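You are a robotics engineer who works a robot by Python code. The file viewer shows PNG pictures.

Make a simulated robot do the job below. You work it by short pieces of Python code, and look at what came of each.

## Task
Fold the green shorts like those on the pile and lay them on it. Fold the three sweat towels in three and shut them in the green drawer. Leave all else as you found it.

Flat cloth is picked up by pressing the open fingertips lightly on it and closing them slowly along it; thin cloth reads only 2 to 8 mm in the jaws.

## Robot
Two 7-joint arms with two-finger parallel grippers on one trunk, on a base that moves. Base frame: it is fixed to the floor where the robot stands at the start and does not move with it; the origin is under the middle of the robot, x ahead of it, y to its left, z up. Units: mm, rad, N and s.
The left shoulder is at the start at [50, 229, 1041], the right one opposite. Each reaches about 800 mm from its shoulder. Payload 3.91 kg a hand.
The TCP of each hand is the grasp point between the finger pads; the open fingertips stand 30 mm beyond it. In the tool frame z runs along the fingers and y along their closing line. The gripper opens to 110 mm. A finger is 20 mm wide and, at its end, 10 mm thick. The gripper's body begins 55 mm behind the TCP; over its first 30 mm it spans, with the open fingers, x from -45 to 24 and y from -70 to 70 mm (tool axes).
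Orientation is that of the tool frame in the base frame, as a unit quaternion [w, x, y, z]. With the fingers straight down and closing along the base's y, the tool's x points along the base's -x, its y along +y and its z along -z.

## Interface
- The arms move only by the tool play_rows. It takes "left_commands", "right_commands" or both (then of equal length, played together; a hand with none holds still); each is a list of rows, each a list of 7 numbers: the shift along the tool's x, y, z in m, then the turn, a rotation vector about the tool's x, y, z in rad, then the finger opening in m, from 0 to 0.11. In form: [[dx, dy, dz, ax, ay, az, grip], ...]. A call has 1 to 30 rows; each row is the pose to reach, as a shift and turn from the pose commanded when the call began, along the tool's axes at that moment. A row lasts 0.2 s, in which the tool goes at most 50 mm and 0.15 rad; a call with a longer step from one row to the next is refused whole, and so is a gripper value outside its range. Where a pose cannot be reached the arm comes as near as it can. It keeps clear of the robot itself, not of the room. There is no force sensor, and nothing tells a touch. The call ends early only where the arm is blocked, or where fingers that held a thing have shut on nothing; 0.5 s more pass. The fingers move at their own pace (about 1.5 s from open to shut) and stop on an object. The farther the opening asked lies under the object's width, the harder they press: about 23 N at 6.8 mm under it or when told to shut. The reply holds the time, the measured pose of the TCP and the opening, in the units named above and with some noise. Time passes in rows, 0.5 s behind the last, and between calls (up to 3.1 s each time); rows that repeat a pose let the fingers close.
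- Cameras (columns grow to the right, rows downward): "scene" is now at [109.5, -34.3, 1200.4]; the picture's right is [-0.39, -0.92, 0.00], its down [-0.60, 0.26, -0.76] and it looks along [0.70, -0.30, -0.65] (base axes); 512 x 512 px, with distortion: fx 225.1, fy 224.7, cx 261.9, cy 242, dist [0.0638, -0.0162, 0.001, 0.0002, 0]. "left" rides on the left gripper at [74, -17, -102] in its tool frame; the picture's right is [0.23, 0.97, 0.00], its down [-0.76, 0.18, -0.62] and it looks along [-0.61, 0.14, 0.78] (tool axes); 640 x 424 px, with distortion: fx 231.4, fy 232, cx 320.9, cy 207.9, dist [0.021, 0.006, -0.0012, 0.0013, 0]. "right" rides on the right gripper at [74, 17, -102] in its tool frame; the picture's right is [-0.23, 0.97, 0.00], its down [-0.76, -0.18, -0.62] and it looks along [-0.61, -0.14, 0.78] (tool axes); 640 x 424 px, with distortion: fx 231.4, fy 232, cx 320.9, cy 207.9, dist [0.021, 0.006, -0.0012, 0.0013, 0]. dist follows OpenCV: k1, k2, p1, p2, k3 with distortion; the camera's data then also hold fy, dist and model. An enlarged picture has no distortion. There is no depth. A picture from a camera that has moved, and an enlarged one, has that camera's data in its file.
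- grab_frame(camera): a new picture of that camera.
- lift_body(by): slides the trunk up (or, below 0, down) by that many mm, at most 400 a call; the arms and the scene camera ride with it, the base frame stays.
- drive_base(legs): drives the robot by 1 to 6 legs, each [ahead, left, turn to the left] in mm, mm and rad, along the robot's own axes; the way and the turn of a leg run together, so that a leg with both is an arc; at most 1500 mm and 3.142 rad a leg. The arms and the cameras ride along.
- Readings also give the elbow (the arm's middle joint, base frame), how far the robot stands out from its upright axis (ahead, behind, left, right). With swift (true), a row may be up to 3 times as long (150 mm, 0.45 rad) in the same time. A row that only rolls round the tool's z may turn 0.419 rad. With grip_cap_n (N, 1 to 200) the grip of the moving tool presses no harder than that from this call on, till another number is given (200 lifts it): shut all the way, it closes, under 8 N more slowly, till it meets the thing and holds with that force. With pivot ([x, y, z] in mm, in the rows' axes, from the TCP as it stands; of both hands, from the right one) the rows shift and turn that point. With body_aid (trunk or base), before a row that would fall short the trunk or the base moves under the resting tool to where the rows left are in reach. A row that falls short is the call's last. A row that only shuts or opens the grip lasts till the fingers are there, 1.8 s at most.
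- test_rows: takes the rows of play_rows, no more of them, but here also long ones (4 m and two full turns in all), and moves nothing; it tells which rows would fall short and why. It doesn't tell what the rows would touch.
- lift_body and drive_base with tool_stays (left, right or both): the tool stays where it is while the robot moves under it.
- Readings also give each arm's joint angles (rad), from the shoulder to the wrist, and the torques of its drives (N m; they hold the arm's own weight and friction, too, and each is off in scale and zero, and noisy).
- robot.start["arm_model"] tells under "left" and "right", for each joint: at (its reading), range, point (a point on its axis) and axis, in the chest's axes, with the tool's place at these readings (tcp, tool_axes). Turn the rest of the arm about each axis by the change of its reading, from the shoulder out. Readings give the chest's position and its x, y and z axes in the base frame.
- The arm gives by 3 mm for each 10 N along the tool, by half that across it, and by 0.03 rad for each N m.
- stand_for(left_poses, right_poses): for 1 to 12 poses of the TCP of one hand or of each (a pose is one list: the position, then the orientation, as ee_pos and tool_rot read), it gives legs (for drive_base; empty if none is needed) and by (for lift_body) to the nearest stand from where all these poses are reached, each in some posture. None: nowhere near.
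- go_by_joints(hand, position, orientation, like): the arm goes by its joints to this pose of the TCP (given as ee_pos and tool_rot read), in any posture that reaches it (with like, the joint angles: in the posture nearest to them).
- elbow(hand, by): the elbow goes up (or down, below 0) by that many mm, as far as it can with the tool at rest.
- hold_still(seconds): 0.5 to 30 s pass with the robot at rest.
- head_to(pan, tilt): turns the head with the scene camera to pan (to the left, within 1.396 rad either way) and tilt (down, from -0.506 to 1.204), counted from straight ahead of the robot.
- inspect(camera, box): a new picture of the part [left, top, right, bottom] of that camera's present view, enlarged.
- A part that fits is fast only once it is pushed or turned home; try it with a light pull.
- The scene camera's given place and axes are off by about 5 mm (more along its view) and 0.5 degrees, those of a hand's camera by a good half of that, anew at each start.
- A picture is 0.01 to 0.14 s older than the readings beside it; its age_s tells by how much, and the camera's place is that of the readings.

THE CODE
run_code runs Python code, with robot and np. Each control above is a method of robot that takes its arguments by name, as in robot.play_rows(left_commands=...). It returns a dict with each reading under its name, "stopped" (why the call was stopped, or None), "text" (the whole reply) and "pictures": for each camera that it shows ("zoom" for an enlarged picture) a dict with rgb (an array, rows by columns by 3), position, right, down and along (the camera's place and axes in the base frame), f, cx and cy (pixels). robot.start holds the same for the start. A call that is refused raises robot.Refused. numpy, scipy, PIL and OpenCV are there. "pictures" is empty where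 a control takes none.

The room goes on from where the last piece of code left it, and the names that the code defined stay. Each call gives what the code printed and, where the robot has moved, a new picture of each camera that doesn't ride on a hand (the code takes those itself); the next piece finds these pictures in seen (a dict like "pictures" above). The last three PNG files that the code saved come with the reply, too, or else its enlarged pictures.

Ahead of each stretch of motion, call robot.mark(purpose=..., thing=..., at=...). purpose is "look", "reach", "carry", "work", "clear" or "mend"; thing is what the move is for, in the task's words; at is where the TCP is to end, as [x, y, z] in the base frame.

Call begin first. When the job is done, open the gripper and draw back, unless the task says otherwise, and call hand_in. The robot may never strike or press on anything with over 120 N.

Request:
begin()

```text
The code runs in /workdir/runs/start0.
time: 0.0
left_ee_pos: [480.6, 44.5, 1004.6]
left_tool_rot: [0.004, -0.001, 1.0, -0.002]
left_opening: 110.1
left_joint angles: [1.932, 0.305, -1.597, 1.405, 1.894, -1.7, 1.119]
left_joint torques: [14.14, 0.73, 5.99, -2.02, 0.02, 0.01, 0.02]
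left_elbow: [332.2, 303.0, 1147.2]
right_ee_pos: [367.0, -332.1, 947.1]
right_tool_rot: [0.0, 0.003, 1.0, 0.002]
right_opening: 110.1
right_joint angles: [2.169, 1.299, -1.916, 2.065, -1.319, 1.7, -2.381]
right_joint torques: [10.17, -4.34, 8.27, -1.26, 0.04, -0.02, 0.05]
right_elbow: [138.0, -522.1, 1093.0]
trunk travel left (down, up): [-261.0, 242.0]
robot x, y, heading: [2.9, -4.3, -0.0]
stands out: [520.0, 300.0, 360.0, 590.0]
chest position: [-0.1, 0.0, 1041.1]
chest axes: [[1.0, 0.0, 0.0], [0.0, 1.0, 0.0], [0.0, 0.0, 1.0]]
head pan, tilt: [-0.405, 0.71]
at 0 s; pictures: scene
```

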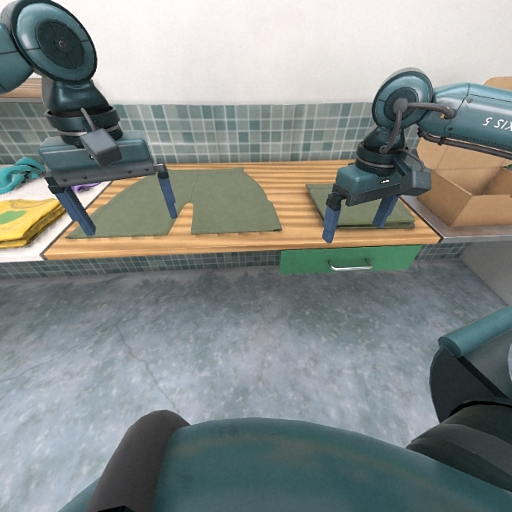

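```python
import json
print(robot.start.keys())
for k,v in robot.start.items():
    if k not in('pictures','text'): print(k, v)
print({k:(v if k!='rgb' else v.shape) for k,v in robot.start['pictures']['scene'].items()})
from PIL import Image
r=robot.grab_frame(camera='left'); Image.fromarray(r['pictures']['left']['rgb']).save('l.png')
print({k:(v if k!='rgb' else v.shape) for k,v in r['pictures']['left'].items()})
r=robot.grab_frame(camera='right'); Image.fromarray(r['pictures']['right']['rgb']).save('r.png')
r=robot.grab_frame(camera='scene'); Image.fromarray(r['pictures']['scene']['rgb']).resize((1024,1024),Image.LANCZOS).save('s.png')
```

```text
dict_keys(['stopped', 'text', 'time', 'left_ee_pos', 'left_tool_rot', 'left_opening', 'left_joint angles', 'left_joint torques', 'left_elbow', 'right_ee_pos', 'right_tool_rot', 'right_opening', 'right_joint angles', 'right_joint torques', 'right_elbow', 'trunk travel left (down, up)', 'robot x, y, heading', 'stands out', 'chest position', 'chest axes', 'head pan, tilt', 'pictures', 'arm_model'])
stopped None
time 0.0
left_ee_pos [480.6, 44.5, 1004.6]
left_tool_rot [0.004, -0.001, 1.0, -0.002]
left_opening 110.1
left_joint angles [1.932, 0.305, -1.597, 1.405, 1.894, -1.7, 1.119]
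left_joint torques [14.14, 0.73, 5.99, -2.02, 0.02, 0.01, 0.02]
left_elbow [332.2, 303.0, 1147.2]
right_ee_pos [367.0, -332.1, 947.1]
right_tool_rot [0.0, 0.003, 1.0, 0.002]
right_opening 110.1
right_joint angles [2.169, 1.299, -1.916, 2.065, -1.319, 1.7, -2.381]
right_joint torques [10.17, -4.34, 8.27, -1.26, 0.04, -0.02, 0.05]
right_elbow [138.0, -522.1, 1093.0]
trunk travel left (down, up) [-261.0, 242.0]
robot x, y, heading [2.9, -4.3, -0.0]
stands out [520.0, 300.0, 360.0, 590.0]
chest position [-0.1, 0.0, 1041.1]
chest axes [[1.0, 0.0, 0.0], [0.0, 1.0, 0.0], [0.0, 0.0, 1.0]]
head pan, tilt [-0.405, 0.71]
arm_model {'left': {'at': [1.93173, 0.30613, -1.59715, 1.40586, 1.89351, -1.70065, 1.11893], 'range': [[-1.15192, 2.96706], [-0.40143, 2.56563], [-2.56563, 2.56563], [0.03491, 2.51327], [-2.86234, 2.86234], [-2.00713, 2.00713], [-3.00197, 3.00197]], 'point': [[50.0, 164.6, 0.0], [50.0, 229.0, 0.0], [133.0, 257.0, 31.3], [332.4, 303.4, 106.0], [390.6, 226.9, 125.5], [479.1, 45.2, 153.2], [479.5, 45.0, 98.2]], 'axis': [[0.0, -1.0, 0.0], [-0.3532, 0.0, 0.9356], [-0.8921, -0.3014, -0.3367], [0.3456, 0.0251, -0.938], [-0.4336, 0.8908, -0.136], [-0.8988, -0.4383, -0.0049], [-0.0072, 0.0037, 1.0]], 'slides': [False, False, False, False, False, False, False], 'tcp': [480.5, 44.5, -36.8], 'tool_axes': [[-1.0, -0.0019, -0.0072], [-0.0019, 1.0, -0.0037], [0.0072, -0.0037, -1.0]]}, 'right': {'at': [2.16962, 1.29765, -1.91637, 2.06542, -1.32034, 1.69943, -2.38011], 'range': [[-1.15192, 2.96706], [-0.40143, 2.56563], [-2.56563, 2.56563], [0.03491, 2.51327], [-2.86234, 2.86234], [-2.00713, 2.00713], [-3.00197, 3.00197]], 'point': [[50.0, -164.6, 0.0], [50.0, -229.0, 0.0], [70.7, -318.6, 14.1], [137.9, -522.4, 51.7], [219.9, -471.7, 69.2], [367.0, -332.8, 95.9], [367.0, -332.6, 40.9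]], 'axis': [[0.0, -1.0, 0.0], [0.5636, 0.0, -0.826], [0.2228, -0.9629, 0.152], [-0.2608, 0.0914, 0.961], [0.721, 0.6805, 0.131], [-0.6866, 0.727, 0.0024], [0.0003, 0.0036, -1.0]], 'slides': [False, False, False, False, False, False, False], 'tcp': [367.0, -332.2, -94.1], 'tool_axes': [[-1.0, 0.0046, -0.0003], [0.0046, 1.0, 0.0036], [0.0003, 0.0036, -1.0]]}}
{'position': array([ 109.5,  -34.3, 1200.4]), 'right': array([-0.3933, -0.9194,  0.    ]), 'down': array([-0.5992,  0.2564, -0.7584]), 'along': array([ 0.6973, -0.2983, -0.6518]), 'f': 225.1, 'cx': 261.9, 'cy': 242.0, 'fy': 224.7, 'dist': array([ 0.0638, -0.0162,  0.001 ,  0.0002,  0.    ]), 'model': 'radial', 'age_s': 0.037, 'rgb': (512, 512, 3)}
{'position': array([ 405.7,   28.3, 1107. ]), 'right': array([-0.2284,  0.9735, -0.0057]), 'down': array([0.757 , 0.1812, 0.6276]), 'along': array([ 0.6121,  0.1391, -0.7785]), 'f': 231.4, 'cx': 320.9, 'cy': 207.9, 'fy': 232.0, 'dist': array([ 0.021 ,  0.006 , -0.0012,  0.0013,  0.    ]), 'model': 'radial', 'age_s': 0.043, 'rgb': (424, 640, 3)}
at 0 s; pictures: l.png, r.png, s.png
```

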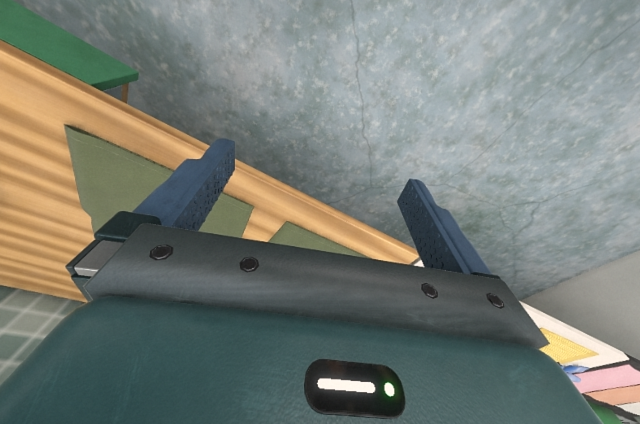

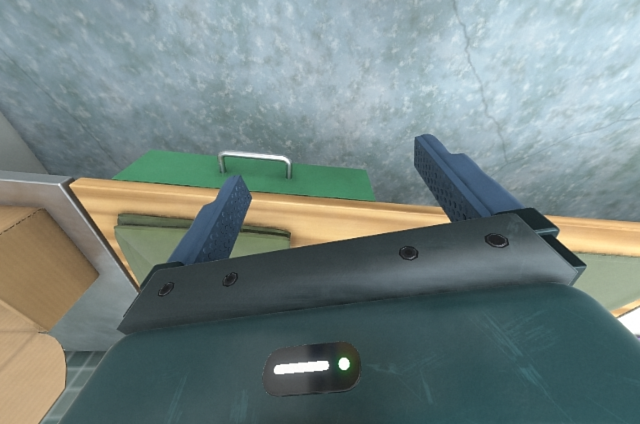

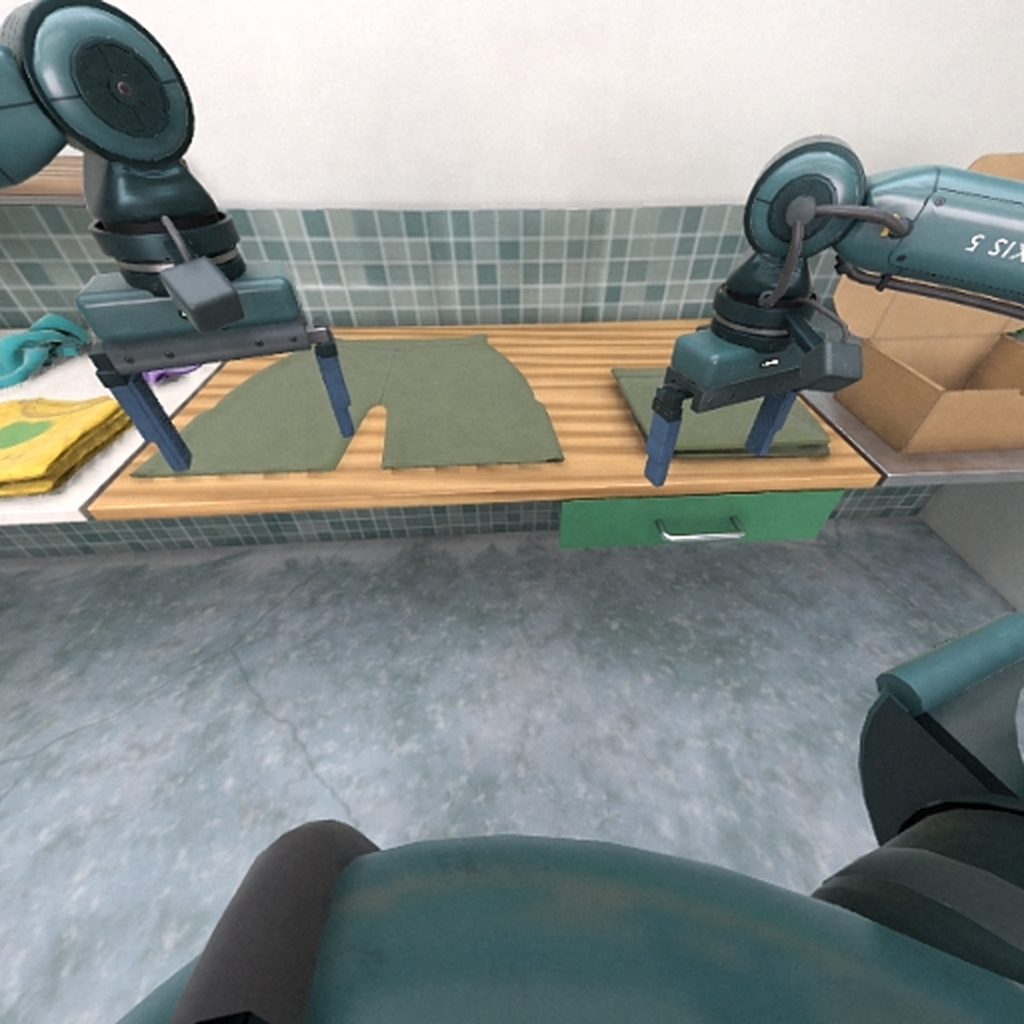

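```python
def save(p,name,scale=1):
    im=Image.fromarray(p['rgb'])
    if scale!=1: im=im.resize((int(im.width*scale),int(im.height*scale)),Image.LANCZOS)
    im.save(name)
def zoom(cam,box,name):
    r=robot.inspect(camera=cam,box=box); p=r['pictures']['zoom']; save(p,name); return p
S0=robot.grab_frame(camera='scene')['pictures']['scene']
Z1=zoom('scene',[290,140,450,300],'z1.png')
Z2=zoom('scene',[50,100,300,300],'z2.png')
print({k:(v if k!='rgb' else v.shape) for k,v in Z1.items()})
robot.mark(purpose='look',thing='sweat towels',at=[480.6,44.5,1004.6])
r=robot.head_to(pan=0.55,tilt=0.6)
print(r['text'])
S1=robot.grab_frame(camera='scene')['pictures']['scene']; save(S1,'s.png',2)
```

```text
{'position': array([ 109.5,  -34.3, 1200.4]), 'right': array([-0.3933, -0.9194,  0.    ]), 'down': array([-0.5992,  0.2564, -0.7584]), 'along': array([ 0.6973, -0.2983, -0.6518]), 'f': 725.9, 'cx': -81.7, 'cy': 325.7, 'age_s': 0.037, 'rgb': (512, 512, 3)}
time: 1.6
left_ee_pos: [480.6, 44.5, 1004.6]
left_tool_rot: [0.004, -0.001, 1.0, -0.002]
left_opening: 110.1
left_joint angles: [1.932, 0.305, -1.597, 1.407, 1.894, -1.7, 1.119]
left_joint torques: [14.0, 1.12, 5.84, -2.04, -0.04, -0.05, -0.07]
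left_elbow: [332.2, 303.0, 1147.2]
right_ee_pos: [366.9, -332.1, 947.1]
right_tool_rot: [0.0, 0.003, 1.0, 0.002]
right_opening: 110.1
right_joint angles: [2.169, 1.299, -1.916, 2.065, -1.319, 1.7, -2.381]
right_joint torques: [10.23, -4.56, 8.21, -1.22, 0.04, -0.06, 0.06]
right_elbow: [138.0, -522.1, 1093.0]
trunk travel left (down, up): [-261.0, 242.0]
robot x, y, heading: [2.9, -4.3, -0.0]
stands out: [520.0, 300.0, 360.0, 590.0]
chest position: [-0.1, 0.0, 1041.1]
chest axes: [[1.0, 0.0, 0.0], [0.0, 1.0, 0.0], [0.0, 0.0, 1.0]]
head pan, tilt: [0.548, 0.6]
at 2 s; pictures: scene, z1.png, z2.png, s.png
```

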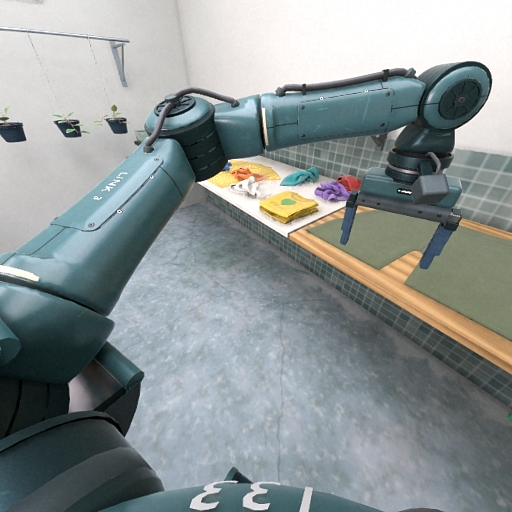

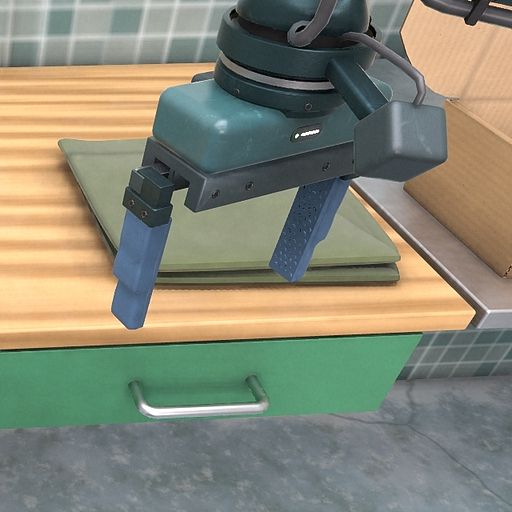

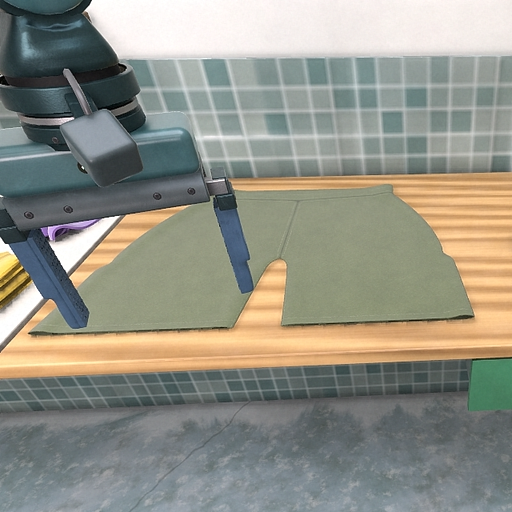

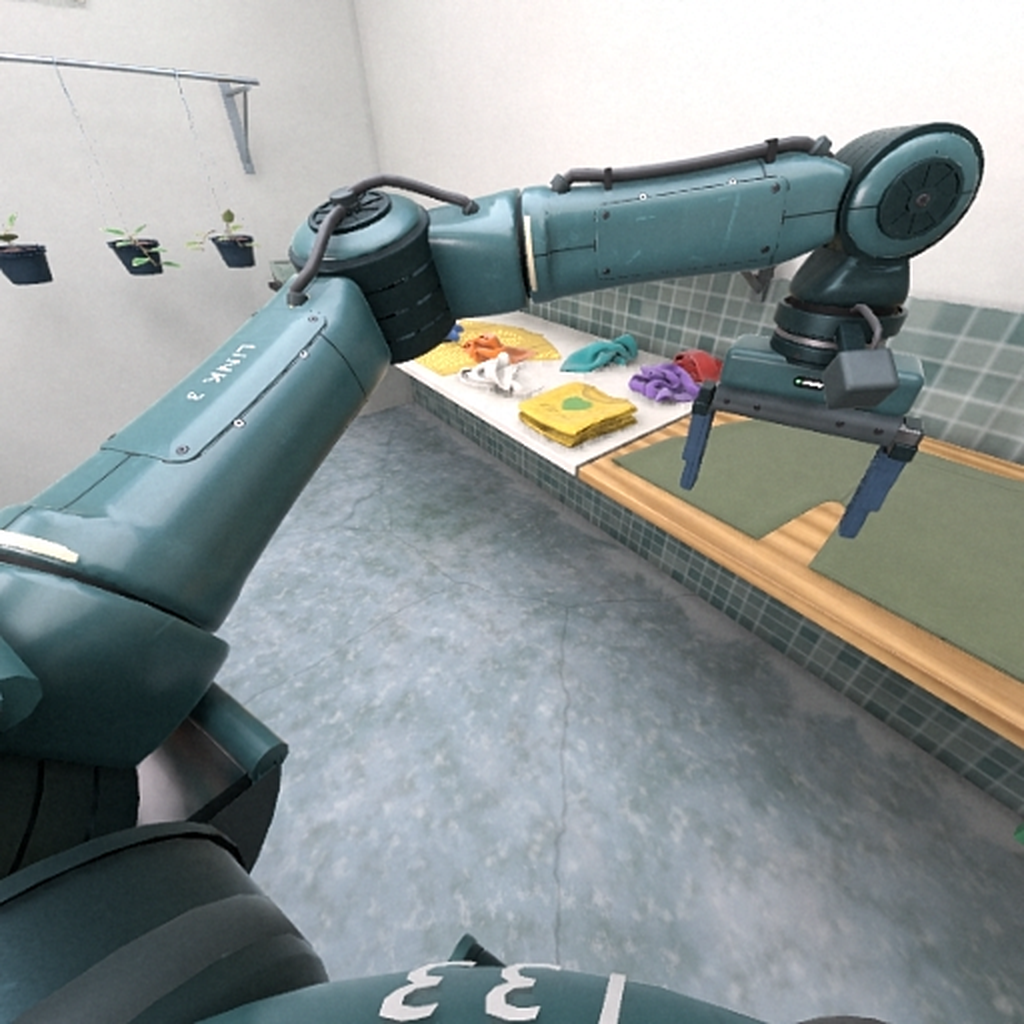

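```python
Z3=zoom('scene',[180,130,380,260],'z1.png')
robot.mark(purpose='look',thing='sweat towels',at=[480.6,44.5,1004.6])
r=robot.head_to(pan=-1.35,tilt=0.55)
S2=robot.grab_frame(camera='scene')['pictures']['scene']; save(S2,'s.png',2)
```

```text
at 4 s; pictures: scene, z1.png, s.png
```

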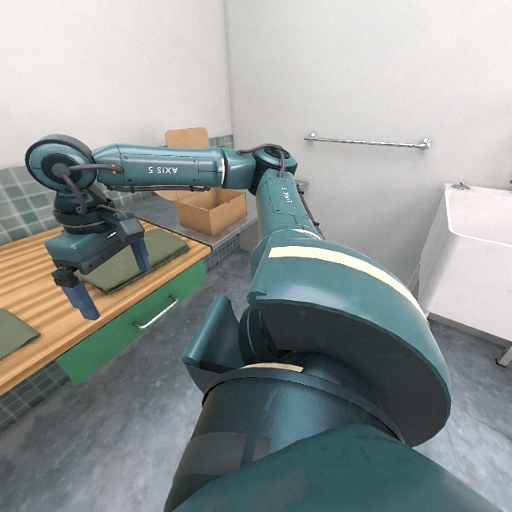

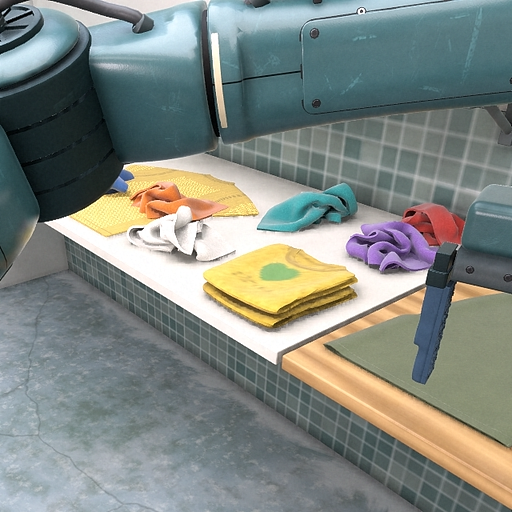

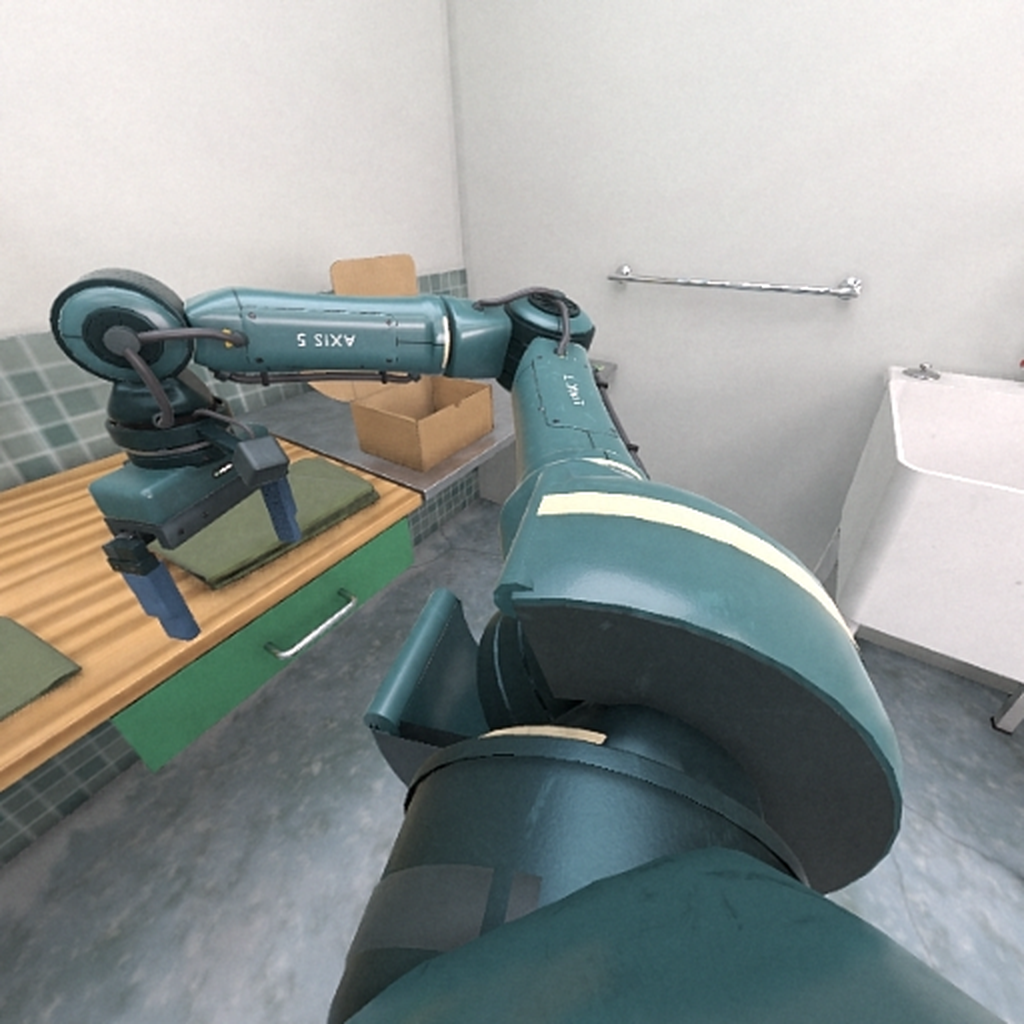

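```python
Z4=zoom('left',[500,280,640,424],'z1.png')
robot.mark(purpose='look',thing='sweat towels',at=[480.6,44.5,1004.6])
r=robot.head_to(pan=1.39,tilt=0.4)
S3=robot.grab_frame(camera='scene')['pictures']['scene']; save(S3,'s.png',2)
```

```text
at 7 s; pictures: scene, z1.png, s.png
```

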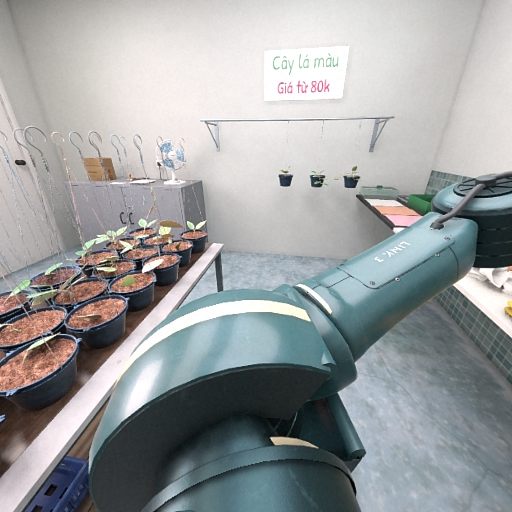

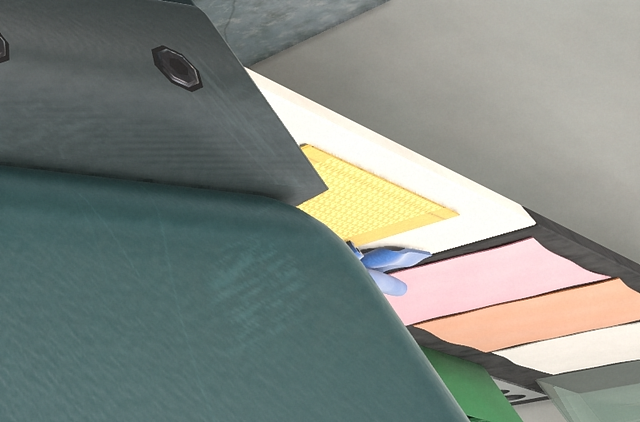

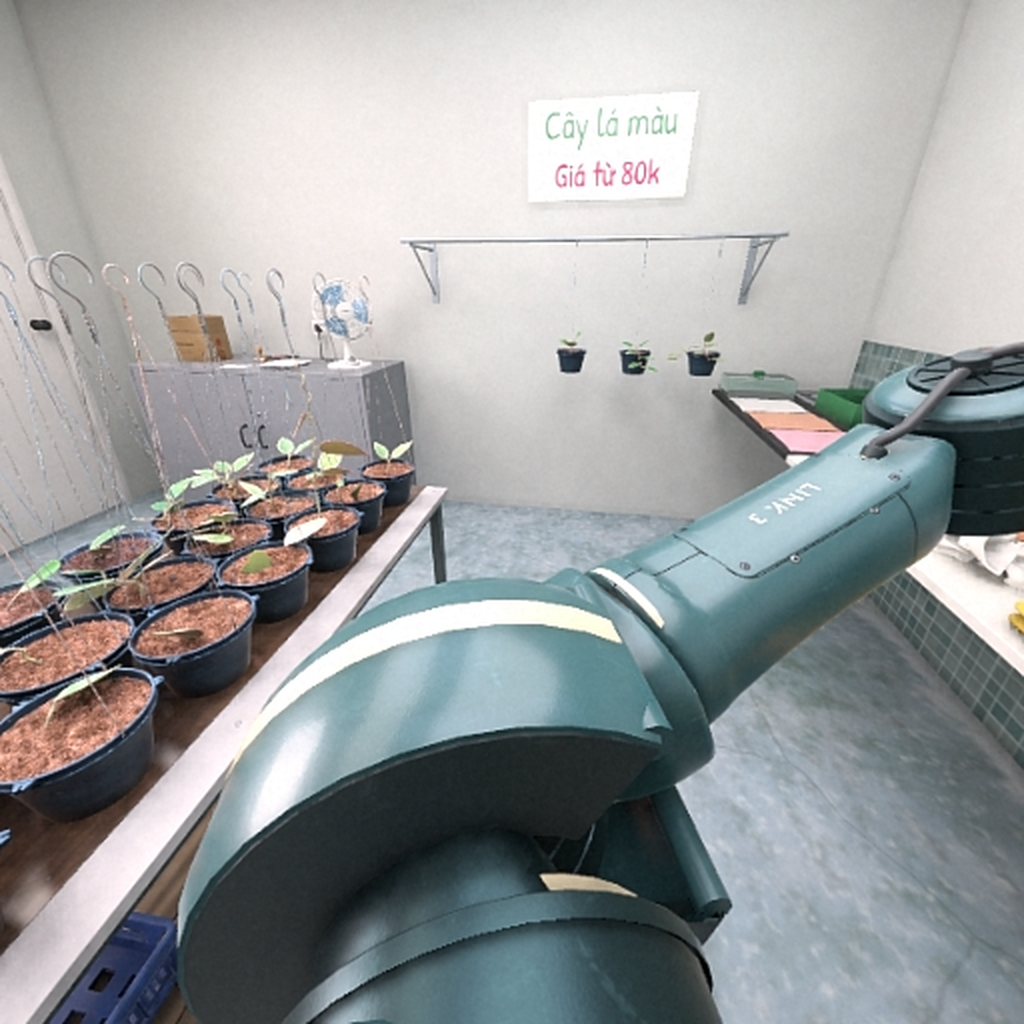

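```python
Z5=zoom('scene',[345,160,455,250],'z1.png')
Z6=zoom('scene',[0,200,260,512],'z2.png')
print({k:(v if k!='rgb' else v.shape) for k,v in S3.items()})
```

```text
{'position': array([  46.7,   94.4, 1229.2]), 'right': array([ 0.9834, -0.1812,  0.    ]), 'down': array([-0.0703, -0.3815, -0.9217]), 'along': array([ 0.167 ,  0.9064, -0.388 ]), 'f': 225.1, 'cx': 261.9, 'cy': 242.0, 'fy': 224.7, 'dist': array([ 0.0638, -0.0162,  0.001 ,  0.0002,  0.    ]), 'model': 'radial', 'age_s': 0.029, 'rgb': (512, 512, 3)}
at 7 s; pictures: z1.png, z2.png
```

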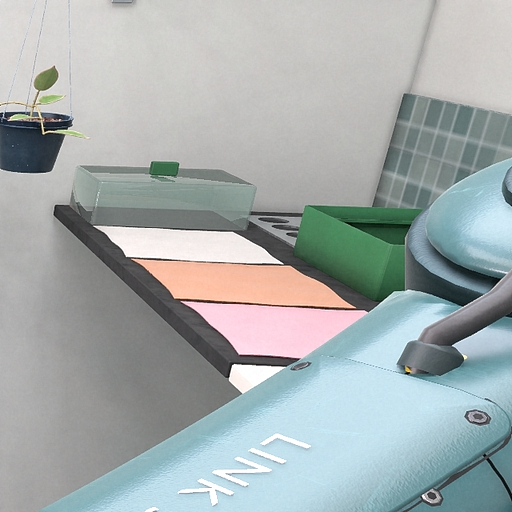

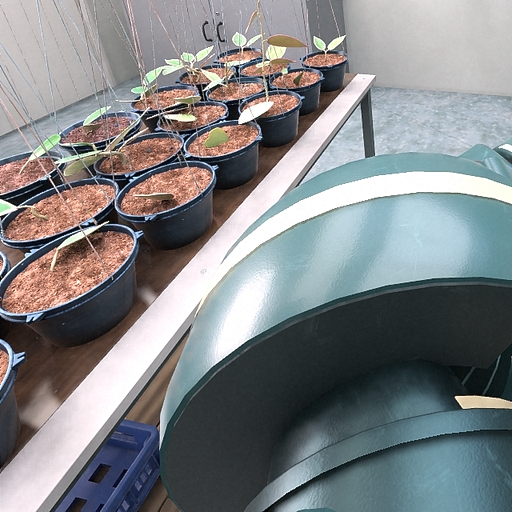

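```python
import cv2
from scipy.spatial.transform import Rotation as Rot
def KD(p):
    K=np.array([[p['f'],0,p['cx']],[0,p.get('fy',p['f']),p['cy']],[0,0,1.]])
    return K,np.array(p.get('dist',np.zeros(5)),float)
def Rc(p):
    M=np.array([p['right'],p['down'],p['along']],float).T
    U,_,Vt=np.linalg.svd(M); return U@Vt
def ray(p,uv):
    K,D=KD(p)
    n=cv2.undistortPointsIter(np.array(uv,float).reshape(1,1,2),K,D,None,None,(3,100,1e-9)).ravel()
    d=Rc(p)@np.array([n[0],n[1],1]); return np.array(p['position'],float),d/np.linalg.norm(d)
def onz(p,uv,z):
    o,d=ray(p,uv); return o+d*(z-o[2])/d[2]
def proj(p,P):
    P=np.array(P,float).reshape(-1,3); K,D=KD(p)
    c=(P-p['position'])@Rc(p)
    x=c[:,0]/c[:,2]; y=c[:,1]/c[:,2]; r2=x*x+y*y
    k=1+D[0]*r2+D[1]*r2**2+D[4]*r2**3
    xd=x*k+2*D[2]*x*y+D[3]*(r2+2*x*x); yd=y*k+D[2]*(r2+2*y*y)+2*D[3]*x*y
    uv=np.stack([K[0,0]*xd+K[0,2],K[1,1]*yd+K[1,2]],1)
    uv[(c[:,2]<=1)|(r2>3.6)]=-1e4
    return uv
def tri(*obs):
    A=np.zeros((3,3));b=np.zeros(3);rs=[]
    for p,uv in obs:
        o,d=ray(p,uv);M=np.eye(3)-np.outer(d,d);A+=M;b+=M@o;rs.append((o,M))
    X=np.linalg.solve(A,b)
    return X,[round(float(np.linalg.norm(M@(X-o))),1) for o,M in rs]
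np.set_printoptions(precision=1,suppress=True,linewidth=150)
L0=robot.grab_frame(camera='left')['pictures']['left']
R0=robot.grab_frame(camera='right')['pictures']['right']
ZL=zoom('left',[30,60,330,280],'z1.png')
ZR=zoom('right',[50,120,400,300],'z2.png')
print(ZL['rgb'].shape,ZR['rgb'].shape)
```

```text
(422, 640, 3) (422, 640, 3)
at 7 s; pictures: z1.png, z2.png
```

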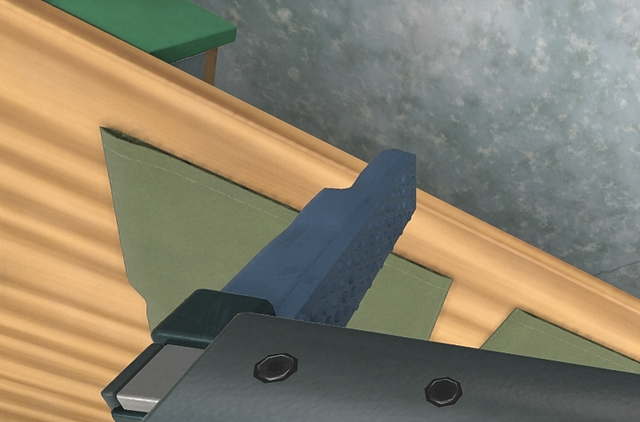

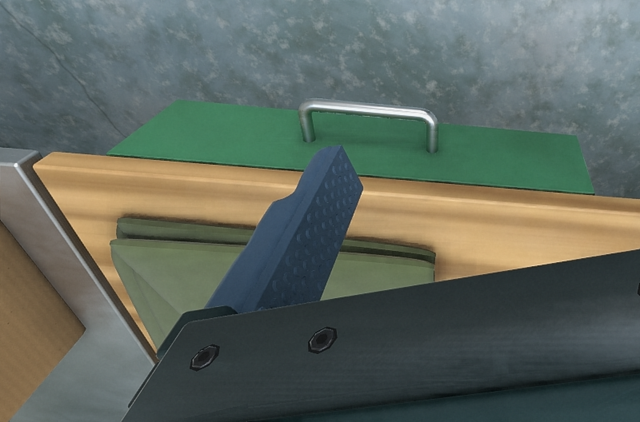

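```python
for n,o in dict(legRo=((Z2,(473,317)),(ZL,(100,126))),legRi=((Z2,(282,325)),(ZL,(453,280))),legLi=((Z2,(232,328)),(ZL,(518,308))),
 hR=((Z1,(253,381)),(ZR,(308,139))),hL=((Z1,(134,387)),(ZR,(432,148))),dBR=((Z1,(378,411)),(ZR,(178,100))),cR=((Z1,(475,315)),(ZR,(33,165))),
 pileR=((Z1,(400,260)),(ZR,(110,241))),dBL=((Z2,(469,410)),(ZR,(577,136)),(ZL,(236,29)))).items():
    print(n,tri(*o))
```

```text
legRo (array([ 619.8, -322. ,  750.3]), [1.0, 1.0])
legRi (array([724.4, -44. , 741.3]), [5.7, 5.7])
legLi (array([742.1,  27.3, 746. ]), [5.8, 5.8])
hR (array([ 441.2, -522.2,  706. ]), [4.3, 4.3])
hL (array([ 479.7, -416.2,  703.1]), [1.8, 1.8])
dBR (array([ 398.3, -669.7,  641.3]), [6.5, 6.5])
cR (array([ 393.9, -732.9,  750. ]), [5.7, 5.7])
pileR (array([ 448.2, -667. ,  799.5]), [5.8, 5.8])
dBL (array([ 554.5, -281.7,  620.8]), [7.9, 6.5, 6.7])
at 7 s; pictures: none, as the robot has not moved
```

```python
a=onz(S0,(47,255),750);b=onz(S0,(441,238),750);print(a,b,np.arctan2((a-b)[0],(a-b)[1]))
a=onz(S1,(289,233),750);print(a)
for uv in [(0,376),(200,361),(470,346)]: print(onz(Z2,uv,750))
from PIL import ImageDraw
def ortho(p,z,c,th,wu,wv,s=1.0,name=None,grid=100):
    # picture up = direction th (ahead), picture left = left; c centre; s mm per px
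    f=np.array([np.cos(th),np.sin(th)]);l=np.array([-np.sin(th),np.cos(th)])
    W=int(wu/s);H=int(wv/s)
    jj,ii=np.meshgrid(np.arange(W),np.arange(H))
    P=np.array(c)[:2]+((H/2-ii)*s)[...,None]*f+((W/2-jj)*s)[...,None]*l
    P=np.concatenate([P,np.full((H,W,1),z)],2)
    uv=proj(p,P).reshape(H,W,2).astype(np.float32)
    im=cv2.remap(p['rgb'],uv[...,0],uv[...,1],cv2.INTER_CUBIC)
    return im
th=-0.39
im=ortho(S0,750,[750,-250],th,1500,900,1.5);Image.fromarray(im).save('o1.png')
im=ortho(S1,750,[1100,700],th,2000,1000,2);Image.fromarray(im).save('o2.png')
for uv in [(424,487),(447,488),(300,648),(5,995)]:
    print([onz(S3,np.array(uv)/2,z) for z in (700,800)])
```

```text
[775.4 328.4 750. ] [ 395.2 -747.9  750. ] 0.33955007936613746
[788.4 342.1 750. ]
[754.9 317.2 750. ]
[681.   69.6 750. ]
[ 562.2 -288.4  750. ]
[array([ -21.6, 1362.1,  700. ]), array([  -8.7, 1122.6,  800. ])]
[array([  45.2, 1342. ,  700. ]), array([  45.5, 1106.3,  800. ])]
[array([-201.9,  728.1,  700. ]), array([-154.9,  608.4,  800. ])]
[array([-329.3,  362.6,  700. ]), array([-258.3,  311.9,  800. ])]
at 7 s; pictures: o1.png, o2.png
```

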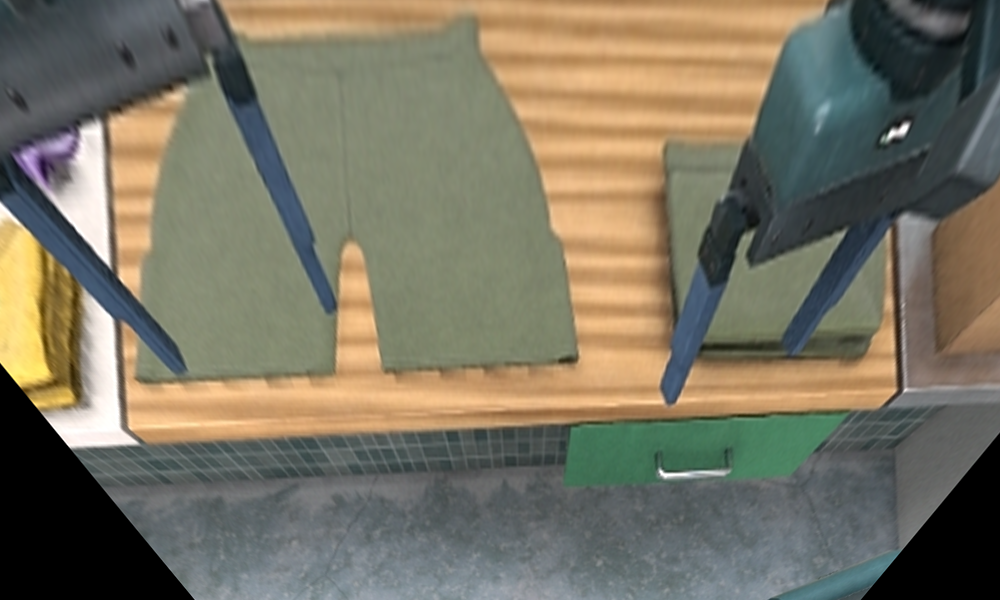

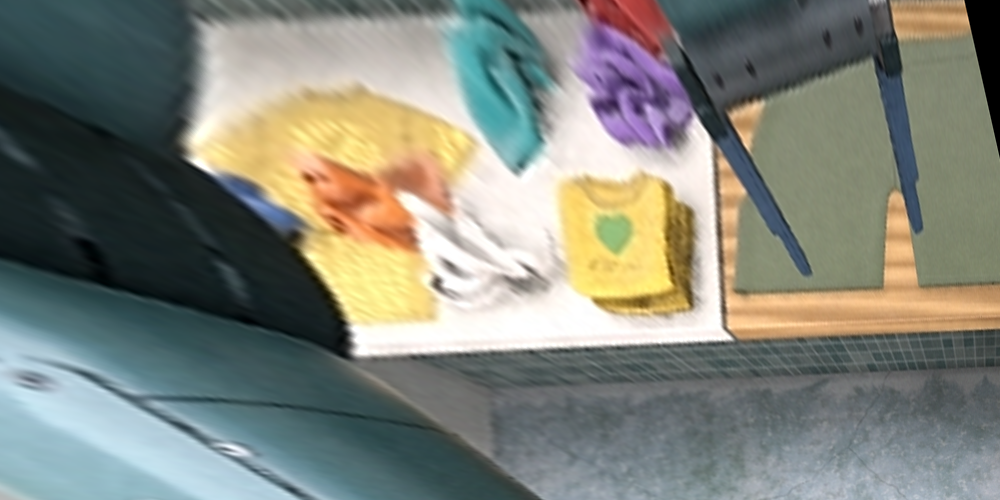

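```python
TH=-0.342
def Rz(a): return np.array([[np.cos(a),-np.sin(a),0],[np.sin(a),np.cos(a),0],[0,0,1.]])
def W(p): return Rz(TH)@np.array(p,float)      # counter -> base
def C(p): return Rz(-TH)@np.array(p,float)     # base -> counter
def cz(p,uv,z): return C(onz(p,uv,z))
for n,uv in dict(hemLo=(28,333),hemLi=(232,328),hemRi=(282,325),hemRo=(473,317),crotch=(277,259),waistR=(392,185),waistC=(303,190),notchR=(450,257),wall1=(240,179),wall2=(500,173),e1=(0,364),e2=(500,346)).items():
    print(n,cz(Z2,uv,750))
for n,uv in dict(farL=(57,140),nearR=(400,260),nearL=(118,270)).items(): print(n,cz(Z1,uv,790))
# tool frames in the counter frame
def toolR(yaw=0,pitch=0,roll=0):
    # fingers down, closing along +Y; pitch>0 leans the fingers to point ahead (+X); yaw about z
    R0_=np.array([[-1,0,0],[0,1,0],[0,0,-1.]])
    return Rz(yaw)@Rot.from_euler('x',roll).as_matrix()@Rot.from_euler('y',-pitch).as_matrix()@R0_
def quatW(Rcn):
    q=Rot.from_matrix(Rz(TH)@Rcn).as_quat(); return [q[3],q[0],q[1],q[2]]
def pose(p,Rcn): return [float(x) for x in list(W(p))+quatW(Rcn)]
for X,pt in [(900,0),(1000,0),(1100,0),(1170,0),(1170,0.5),(1170,0.8)]:
    try:
        r=robot.stand_for(left_poses=[pose([X,400,780],toolR(0,pt))],right_poses=[pose([X,100,780],toolR(0,pt))])
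        print(X,pt,r['text'])
    except Exception as e: print(X,pt,e)
```

```text
hemLo [696.2 566.8 750. ]
hemLi [689.4 268.2 750. ]
hemRi [692.1 194.6 750. ]
hemRo [693.7 -96.1 750. ]
crotch [887.2 237.2 750. ]
waistR [1209.5   28.7  750. ]
waistC [1193.6  233.2  750. ]
notchR [874.7 -77.2 750. ]
wall1 [1268.3  393.6  750. ]
wall2 [1266.7 -237.1  750. ]
e1 [629.2 566.6 750. ]
e2 [ 623.7 -126.1  750. ]
farL [ 931.8 -218.1  790. ]
nearR [ 659.8 -497.5  790. ]
nearL [ 660.7 -220.2  790. ]
900 0 legs: [[450.0, 0.0, 0.0], [0.0, 0.0, -0.262]]
by: 0.0
1000 0 legs: [[525.0, 75.0, 0.0], [0.0, 0.0, -0.262]]
by: 0.0
1100 0 legs: None
by: None
1170 0 legs: None
by: None
1170 0.5 legs: None
by: None
1170 0.8 legs: [[525.0, 75.0, 0.0], [0.0, 0.0, -0.262]]
by: -100.0
at 7 s; pictures: scene
```

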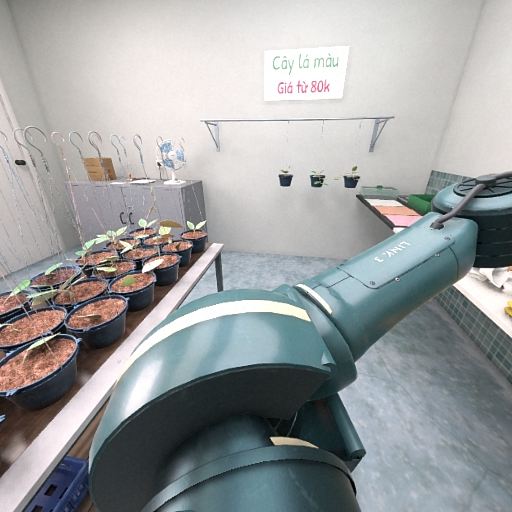

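```python
from scipy.optimize import least_squares
AM=robot.start['arm_model']
def rotm(a,t):
    a=np.asarray(a,float);a=a/np.linalg.norm(a);K=np.array([[0,-a[2],a[1]],[a[2],0,-a[0]],[-a[1],a[0],0]])
    return np.eye(3)+np.sin(t)*K+(1-np.cos(t))*K@K
def fk(h,q,full=False):
    m=AM[h];R=np.eye(3);t=np.zeros(3);pts=[];axs=[]
    for i in range(7):
        p=np.array(m['point'][i]);a=np.array(m['axis'][i])
        pts.append(R@p+t);axs.append(R@a)
        Ri=rotm(a,q[i]-m['at'][i]); t=R@(p-Ri@p)+t; R=R@Ri
    P=R@np.array(m['tcp'])+t; T=R@np.array(m['tool_axes']).T
    return (P,T,np.array(pts),np.array(axs)) if full else (P,T)
def ik(h,P,T,q0,it=60,marg=0.05):
    rg=np.array(AM[h]['range']);q=np.array(q0,float)
    for k in range(it):
        p,R,pts,axs=fk(h,q,True)
        e=np.r_[(P-p)/300,Rot.from_matrix(T@R.T).as_rotvec()]
        if np.linalg.norm(e)<1e-3:break
        J=np.vstack([np.cross(axs,p-pts).T/300,axs.T])
        act=np.ones(7)
        for _ in range(3):
            Ja=J*act
            dq=Ja.T@np.linalg.solve(Ja@Ja.T+0.003*np.eye(6),e)
            bad=((q<=rg[:,0]+marg+1e-6)&(dq<0))|((q>=rg[:,1]-marg-1e-6)&(dq>0))
            if not bad.any():break
            act[bad]=0
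        s=np.abs(dq).max()
        if s>0.3:dq*=0.3/s
        q=np.clip(q+dq,rg[:,0]+marg,rg[:,1]-marg)
    p,R=fk(h,q)
    return q,np.linalg.norm(P-p),np.linalg.norm(Rot.from_matrix(T@R.T).as_rotvec())
for h in('left','right'):
    P,T,pts,axs=fk(h,AM[h]['at'],True);print(np.linalg.norm(pts[3]-pts[1]),np.linalg.norm(pts[5]-pts[3]),np.linalg.norm(P-pts[5]))
    q=np.array(AM[h]['at']);ds=[]
    for e in [0.05,0.2,0.4,0.6,1,1.5,2,2.5]:
        q[3]=e;P,T,pts,axs=fk(h,q,True);ds.append(np.linalg.norm(pts[5]-pts[1]))
    print(np.array(ds))
for X,Y,yaw in [(1175,420,0),(1175,420,-0.7),(1175,46,0)]:
  for pt in (0,0.3,0.6):
    r=robot.stand_for(left_poses=[pose([X,Y,780],toolR(yaw,pt))]); 
    print(X,Y,yaw,pt,r['text'].replace('\n',' '))
```

```text
310.67848332319375 300.6924841095966 190.00644725903382
[610.9 611.  605.8 594.6 554.5 473.6 363.3 230.5]
310.6169023089374 300.64698568254425 190.0009473660592
[610.8 610.9 605.7 594.5 554.5 473.6 363.3 230.5]
1175 420 0 0 legs: [[525.0, 225.0, 0.0], [0.0, 0.0, -1.571]] by: -200.0
1175 420 0 0.3 legs: [[525.0, 225.0, 0.0], [0.0, 0.0, -1.571]] by: -200.0
1175 420 0 0.6 legs: [[450.0, 75.0, 0.0], [0.0, 0.0, -1.047]] by: -100.0
1175 420 -0.7 0 legs: [[525.0, 225.0, 0.0], [0.0, 0.0, -1.571]] by: -200.0
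1175 420 -0.7 0.3 legs: [[525.0, 225.0, 0.0], [0.0, 0.0, -1.571]] by: -200.0
1175 420 -0.7 0.6 legs: [[525.0, 300.0, 0.0], [0.0, 0.0, -1.571]] by: 0.0
1175 46 0 0 legs: [[375.0, -150.0, 0.0], [0.0, 0.0, -1.571]] by: -200.0
1175 46 0 0.3 legs: [[375.0, -150.0, 0.0], [0.0, 0.0, -1.571]] by: -200.0
1175 46 0 0.6 legs: [[375.0, -150.0, 0.0], [0.0, 0.0, -1.047]] by: -100.0
at 7 s; pictures: scene
```

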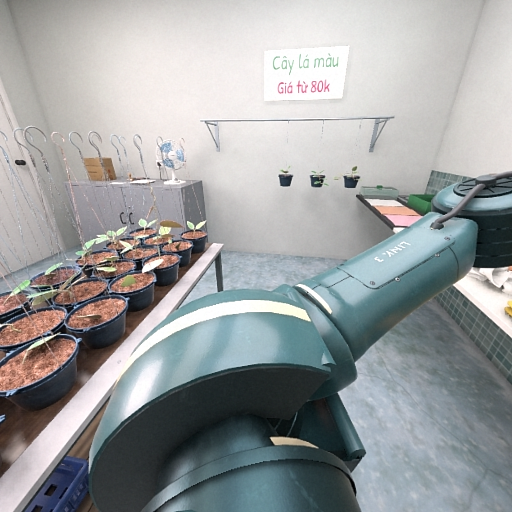

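```python
def to_chest(st,p,T):
    X0,Y0,psi,zc=st
    return Rz(-psi)@(np.array(p,float)-[X0,Y0,zc]),Rz(-psi)@T
def segd(a,b,c,d):
    s=np.linspace(0,1,12)[:,None];P=a+s*(b-a);Q=c+s*(d-c)
    return np.linalg.norm(P[:,None]-Q[None],axis=2).min()
def caps(h,q):
    P,T,pts,axs=fk(h,q,True)
    cam=P+T@np.array([74,-17 if h=='left' else 17,-110.])
    return [(pts[1],pts[3],60),(pts[3],pts[5],55),(pts[5],P-T[:,2]*70,55),(P-T[:,2]*70-T[:,1]*55,P-T[:,2]*70+T[:,1]*55,35),(cam,cam,32)]
def clear(ql,qr):
    return min(segd(a,b,c,d)-r1-r2 for a,b,r1 in caps('left',ql) for c,d,r2 in caps('right',qr))
def bodyclear(h,q):
    return min(segd(a,b,np.array([0,0,-500.]),np.array([20,0,150.]))-r-130 for a,b,r in caps(h,q)[1:])
qL0=np.array(AM['left']['at']);qR0=np.array(AM['right']['at'])
def ev(st,pl,Tl,pr,Tr,ql=qL0,qr=qR0):
    a=ik('left',*to_chest(st,pl,Tl),ql);b=ik('right',*to_chest(st,pr,Tr),qr)
    return a,b,clear(a[0],b[0]),bodyclear('right',b[0]),bodyclear('left',a[0])
for psi in(-0.5,-0.7,-0.9):
  for Y0 in (600,680,760):
    for pt in (0.3,0.5):
      st=(400,Y0,psi,980)
      a,b,c,bc,_=ev(st,[1160,430,780],toolR(0,pt),[725,550,780],toolR(0,0))
      print(psi,Y0,pt,'L',round(a[1]),round(a[0][3],2),'R',round(b[1]),round(b[2],2),'clear',round(c),round(bc))
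```

```text
-0.5 600 0.3 L 37 0.38 R 0 0.0 clear 18 79
-0.5 600 0.5 L 9 0.19 R 0 0.0 clear -14 79
-0.5 680 0.3 L 77 0.38 R 0 0.0 clear 62 101
-0.5 680 0.5 L 56 0.38 R 0 0.0 clear 52 101
-0.5 760 0.3 L 122 0.38 R 0 0.0 clear 88 142
-0.5 760 0.5 L 104 0.38 R 0 0.0 clear 76 142
-0.7 600 0.3 L 0 0.41 R 0 0.0 clear 7 80
-0.7 600 0.5 L 0 0.81 R 0 0.0 clear 38 80
-0.7 680 0.3 L 37 0.38 R 0 0.0 clear 51 101
-0.7 680 0.5 L 30 0.08 R 0 0.0 clear -7 101
-0.7 760 0.3 L 81 0.38 R 0 0.0 clear 90 142
-0.7 760 0.5 L 62 0.38 R 0 0.0 clear 78 142
-0.9 600 0.3 L 0 0.92 R 40 0.14 clear 70 81
-0.9 600 0.5 L 0 1.14 R 40 0.14 clear 78 81
-0.9 680 0.3 L 0 0.37 R 0 0.0 clear 34 102
-0.9 680 0.5 L 0 0.78 R 0 0.0 clear 66 102
-0.9 760 0.3 L 39 0.08 R 0 0.0 clear 40 142
-0.9 760 0.5 L 60 0.08 R 0 0.0 clear 6 142
at 7 s; pictures: none, as the robot has not moved
```

```python
import time
def sf(lp=None,rp=None):
    kw={}
    if lp: kw['left_poses']=lp
    if rp: kw['right_poses']=rp
    r=robot.stand_for(**kw)
    if r['legs'] is None: return None
    x,y,h=robot_state['robot x, y, heading'] if False else (0,0,0)
    for a,l,t in r['legs']:
        x+=a*np.cos(h)-l*np.sin(h);y+=a*np.sin(h)+l*np.cos(h);h+=t
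    c=C([x,y,0]);return (round(c[0]),round(c[1]),round(h-TH,2),r['by'])
t0=time.time()
for X in (1160,1200):
  for Y in (430,380,330):
    for pt in (0.2,0.45):
      print(X,Y,pt,sf([pose([X,Y,780],toolR(0,pt))],[pose([725,Y+120,780],toolR(0,0))]),sf([pose([X,Y-394,780],toolR(0,pt))],[pose([725,Y-514,780],toolR(0,0))]),round(time.time()-t0))
```

```text
1160 430 0.2 None (404, -16, -0.7, 0.0) 0
1160 430 0.45 None (404, -16, -0.7, -100.0) 0
1160 380 0.2 None (404, -16, -0.7, 0.0) 1
1160 380 0.45 None (404, -16, -0.7, -100.0) 1
1160 330 0.2 None (404, -16, -0.7, 0.0) 1
1160 330 0.45 (444, 317, -0.18, -100.0) (404, -16, -0.7, -100.0) 1
1200 430 0.2 None (404, -16, -0.7, -100.0) 2
1200 430 0.45 None (404, -16, -0.7, -100.0) 2
1200 380 0.2 None None 2
1200 380 0.45 None (404, -16, -0.7, -100.0) 2
1200 330 0.2 None None 3
1200 330 0.45 None (404, -16, -0.7, -100.0) 3
at 7 s; pictures: scene
```

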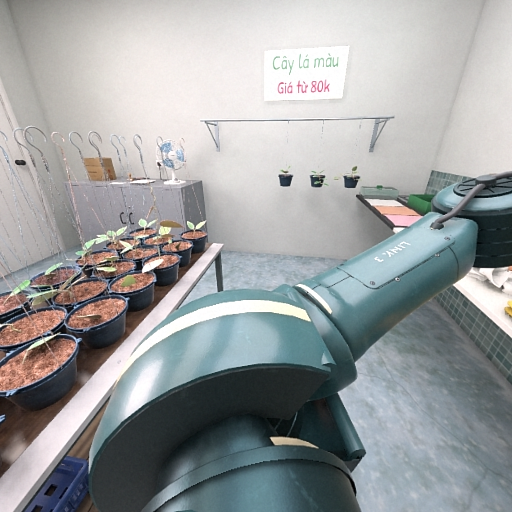

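```python
for Yc in (0,30,60):
  for X in (950,980,1010,1040,1070,1100,1150):
    print(Yc,X,sf([pose([X,Yc+200,800],toolR(0,0))],[pose([X,Yc-200,800],toolR(0,0))]),'|',sf([pose([X+150,Yc,800],toolR(0,0))]))
```

```text
0 950 (449, 80, -0.18, 0.0) | (378, 55, -1.23, 0.0)
0 980 (449, 80, -0.18, 0.0) | (404, -16, -1.23, -200.0)
0 1010 (449, 80, -0.18, 0.0) | (404, -16, -1.23, -200.0)
0 1040 None | (404, -16, -1.23, -200.0)
0 1070 None | None
0 1100 None | None
0 1150 None | None
30 950 (449, 80, -0.18, 0.0) | (378, 55, -1.23, 0.0)
30 980 (449, 80, -0.18, 0.0) | (378, 55, -1.23, 0.0)
30 1010 (449, 80, -0.18, 0.0) | (378, 55, -1.23, 0.0)
30 1040 None | (404, -16, -1.23, -200.0)
30 1070 None | None
30 1100 None | None
30 1150 None | None
60 950 (449, 80, -0.18, 0.0) | (378, 55, -1.23, 0.0)
60 980 (449, 80, -0.18, 0.0) | (378, 55, -1.23, 0.0)
60 1010 (449, 80, -0.18, 0.0) | (378, 55, -1.23, 0.0)
60 1040 None | (404, -16, -1.23, -200.0)
60 1070 None | None
60 1100 None | None
60 1150 None | None
at 7 s; pictures: scene
```

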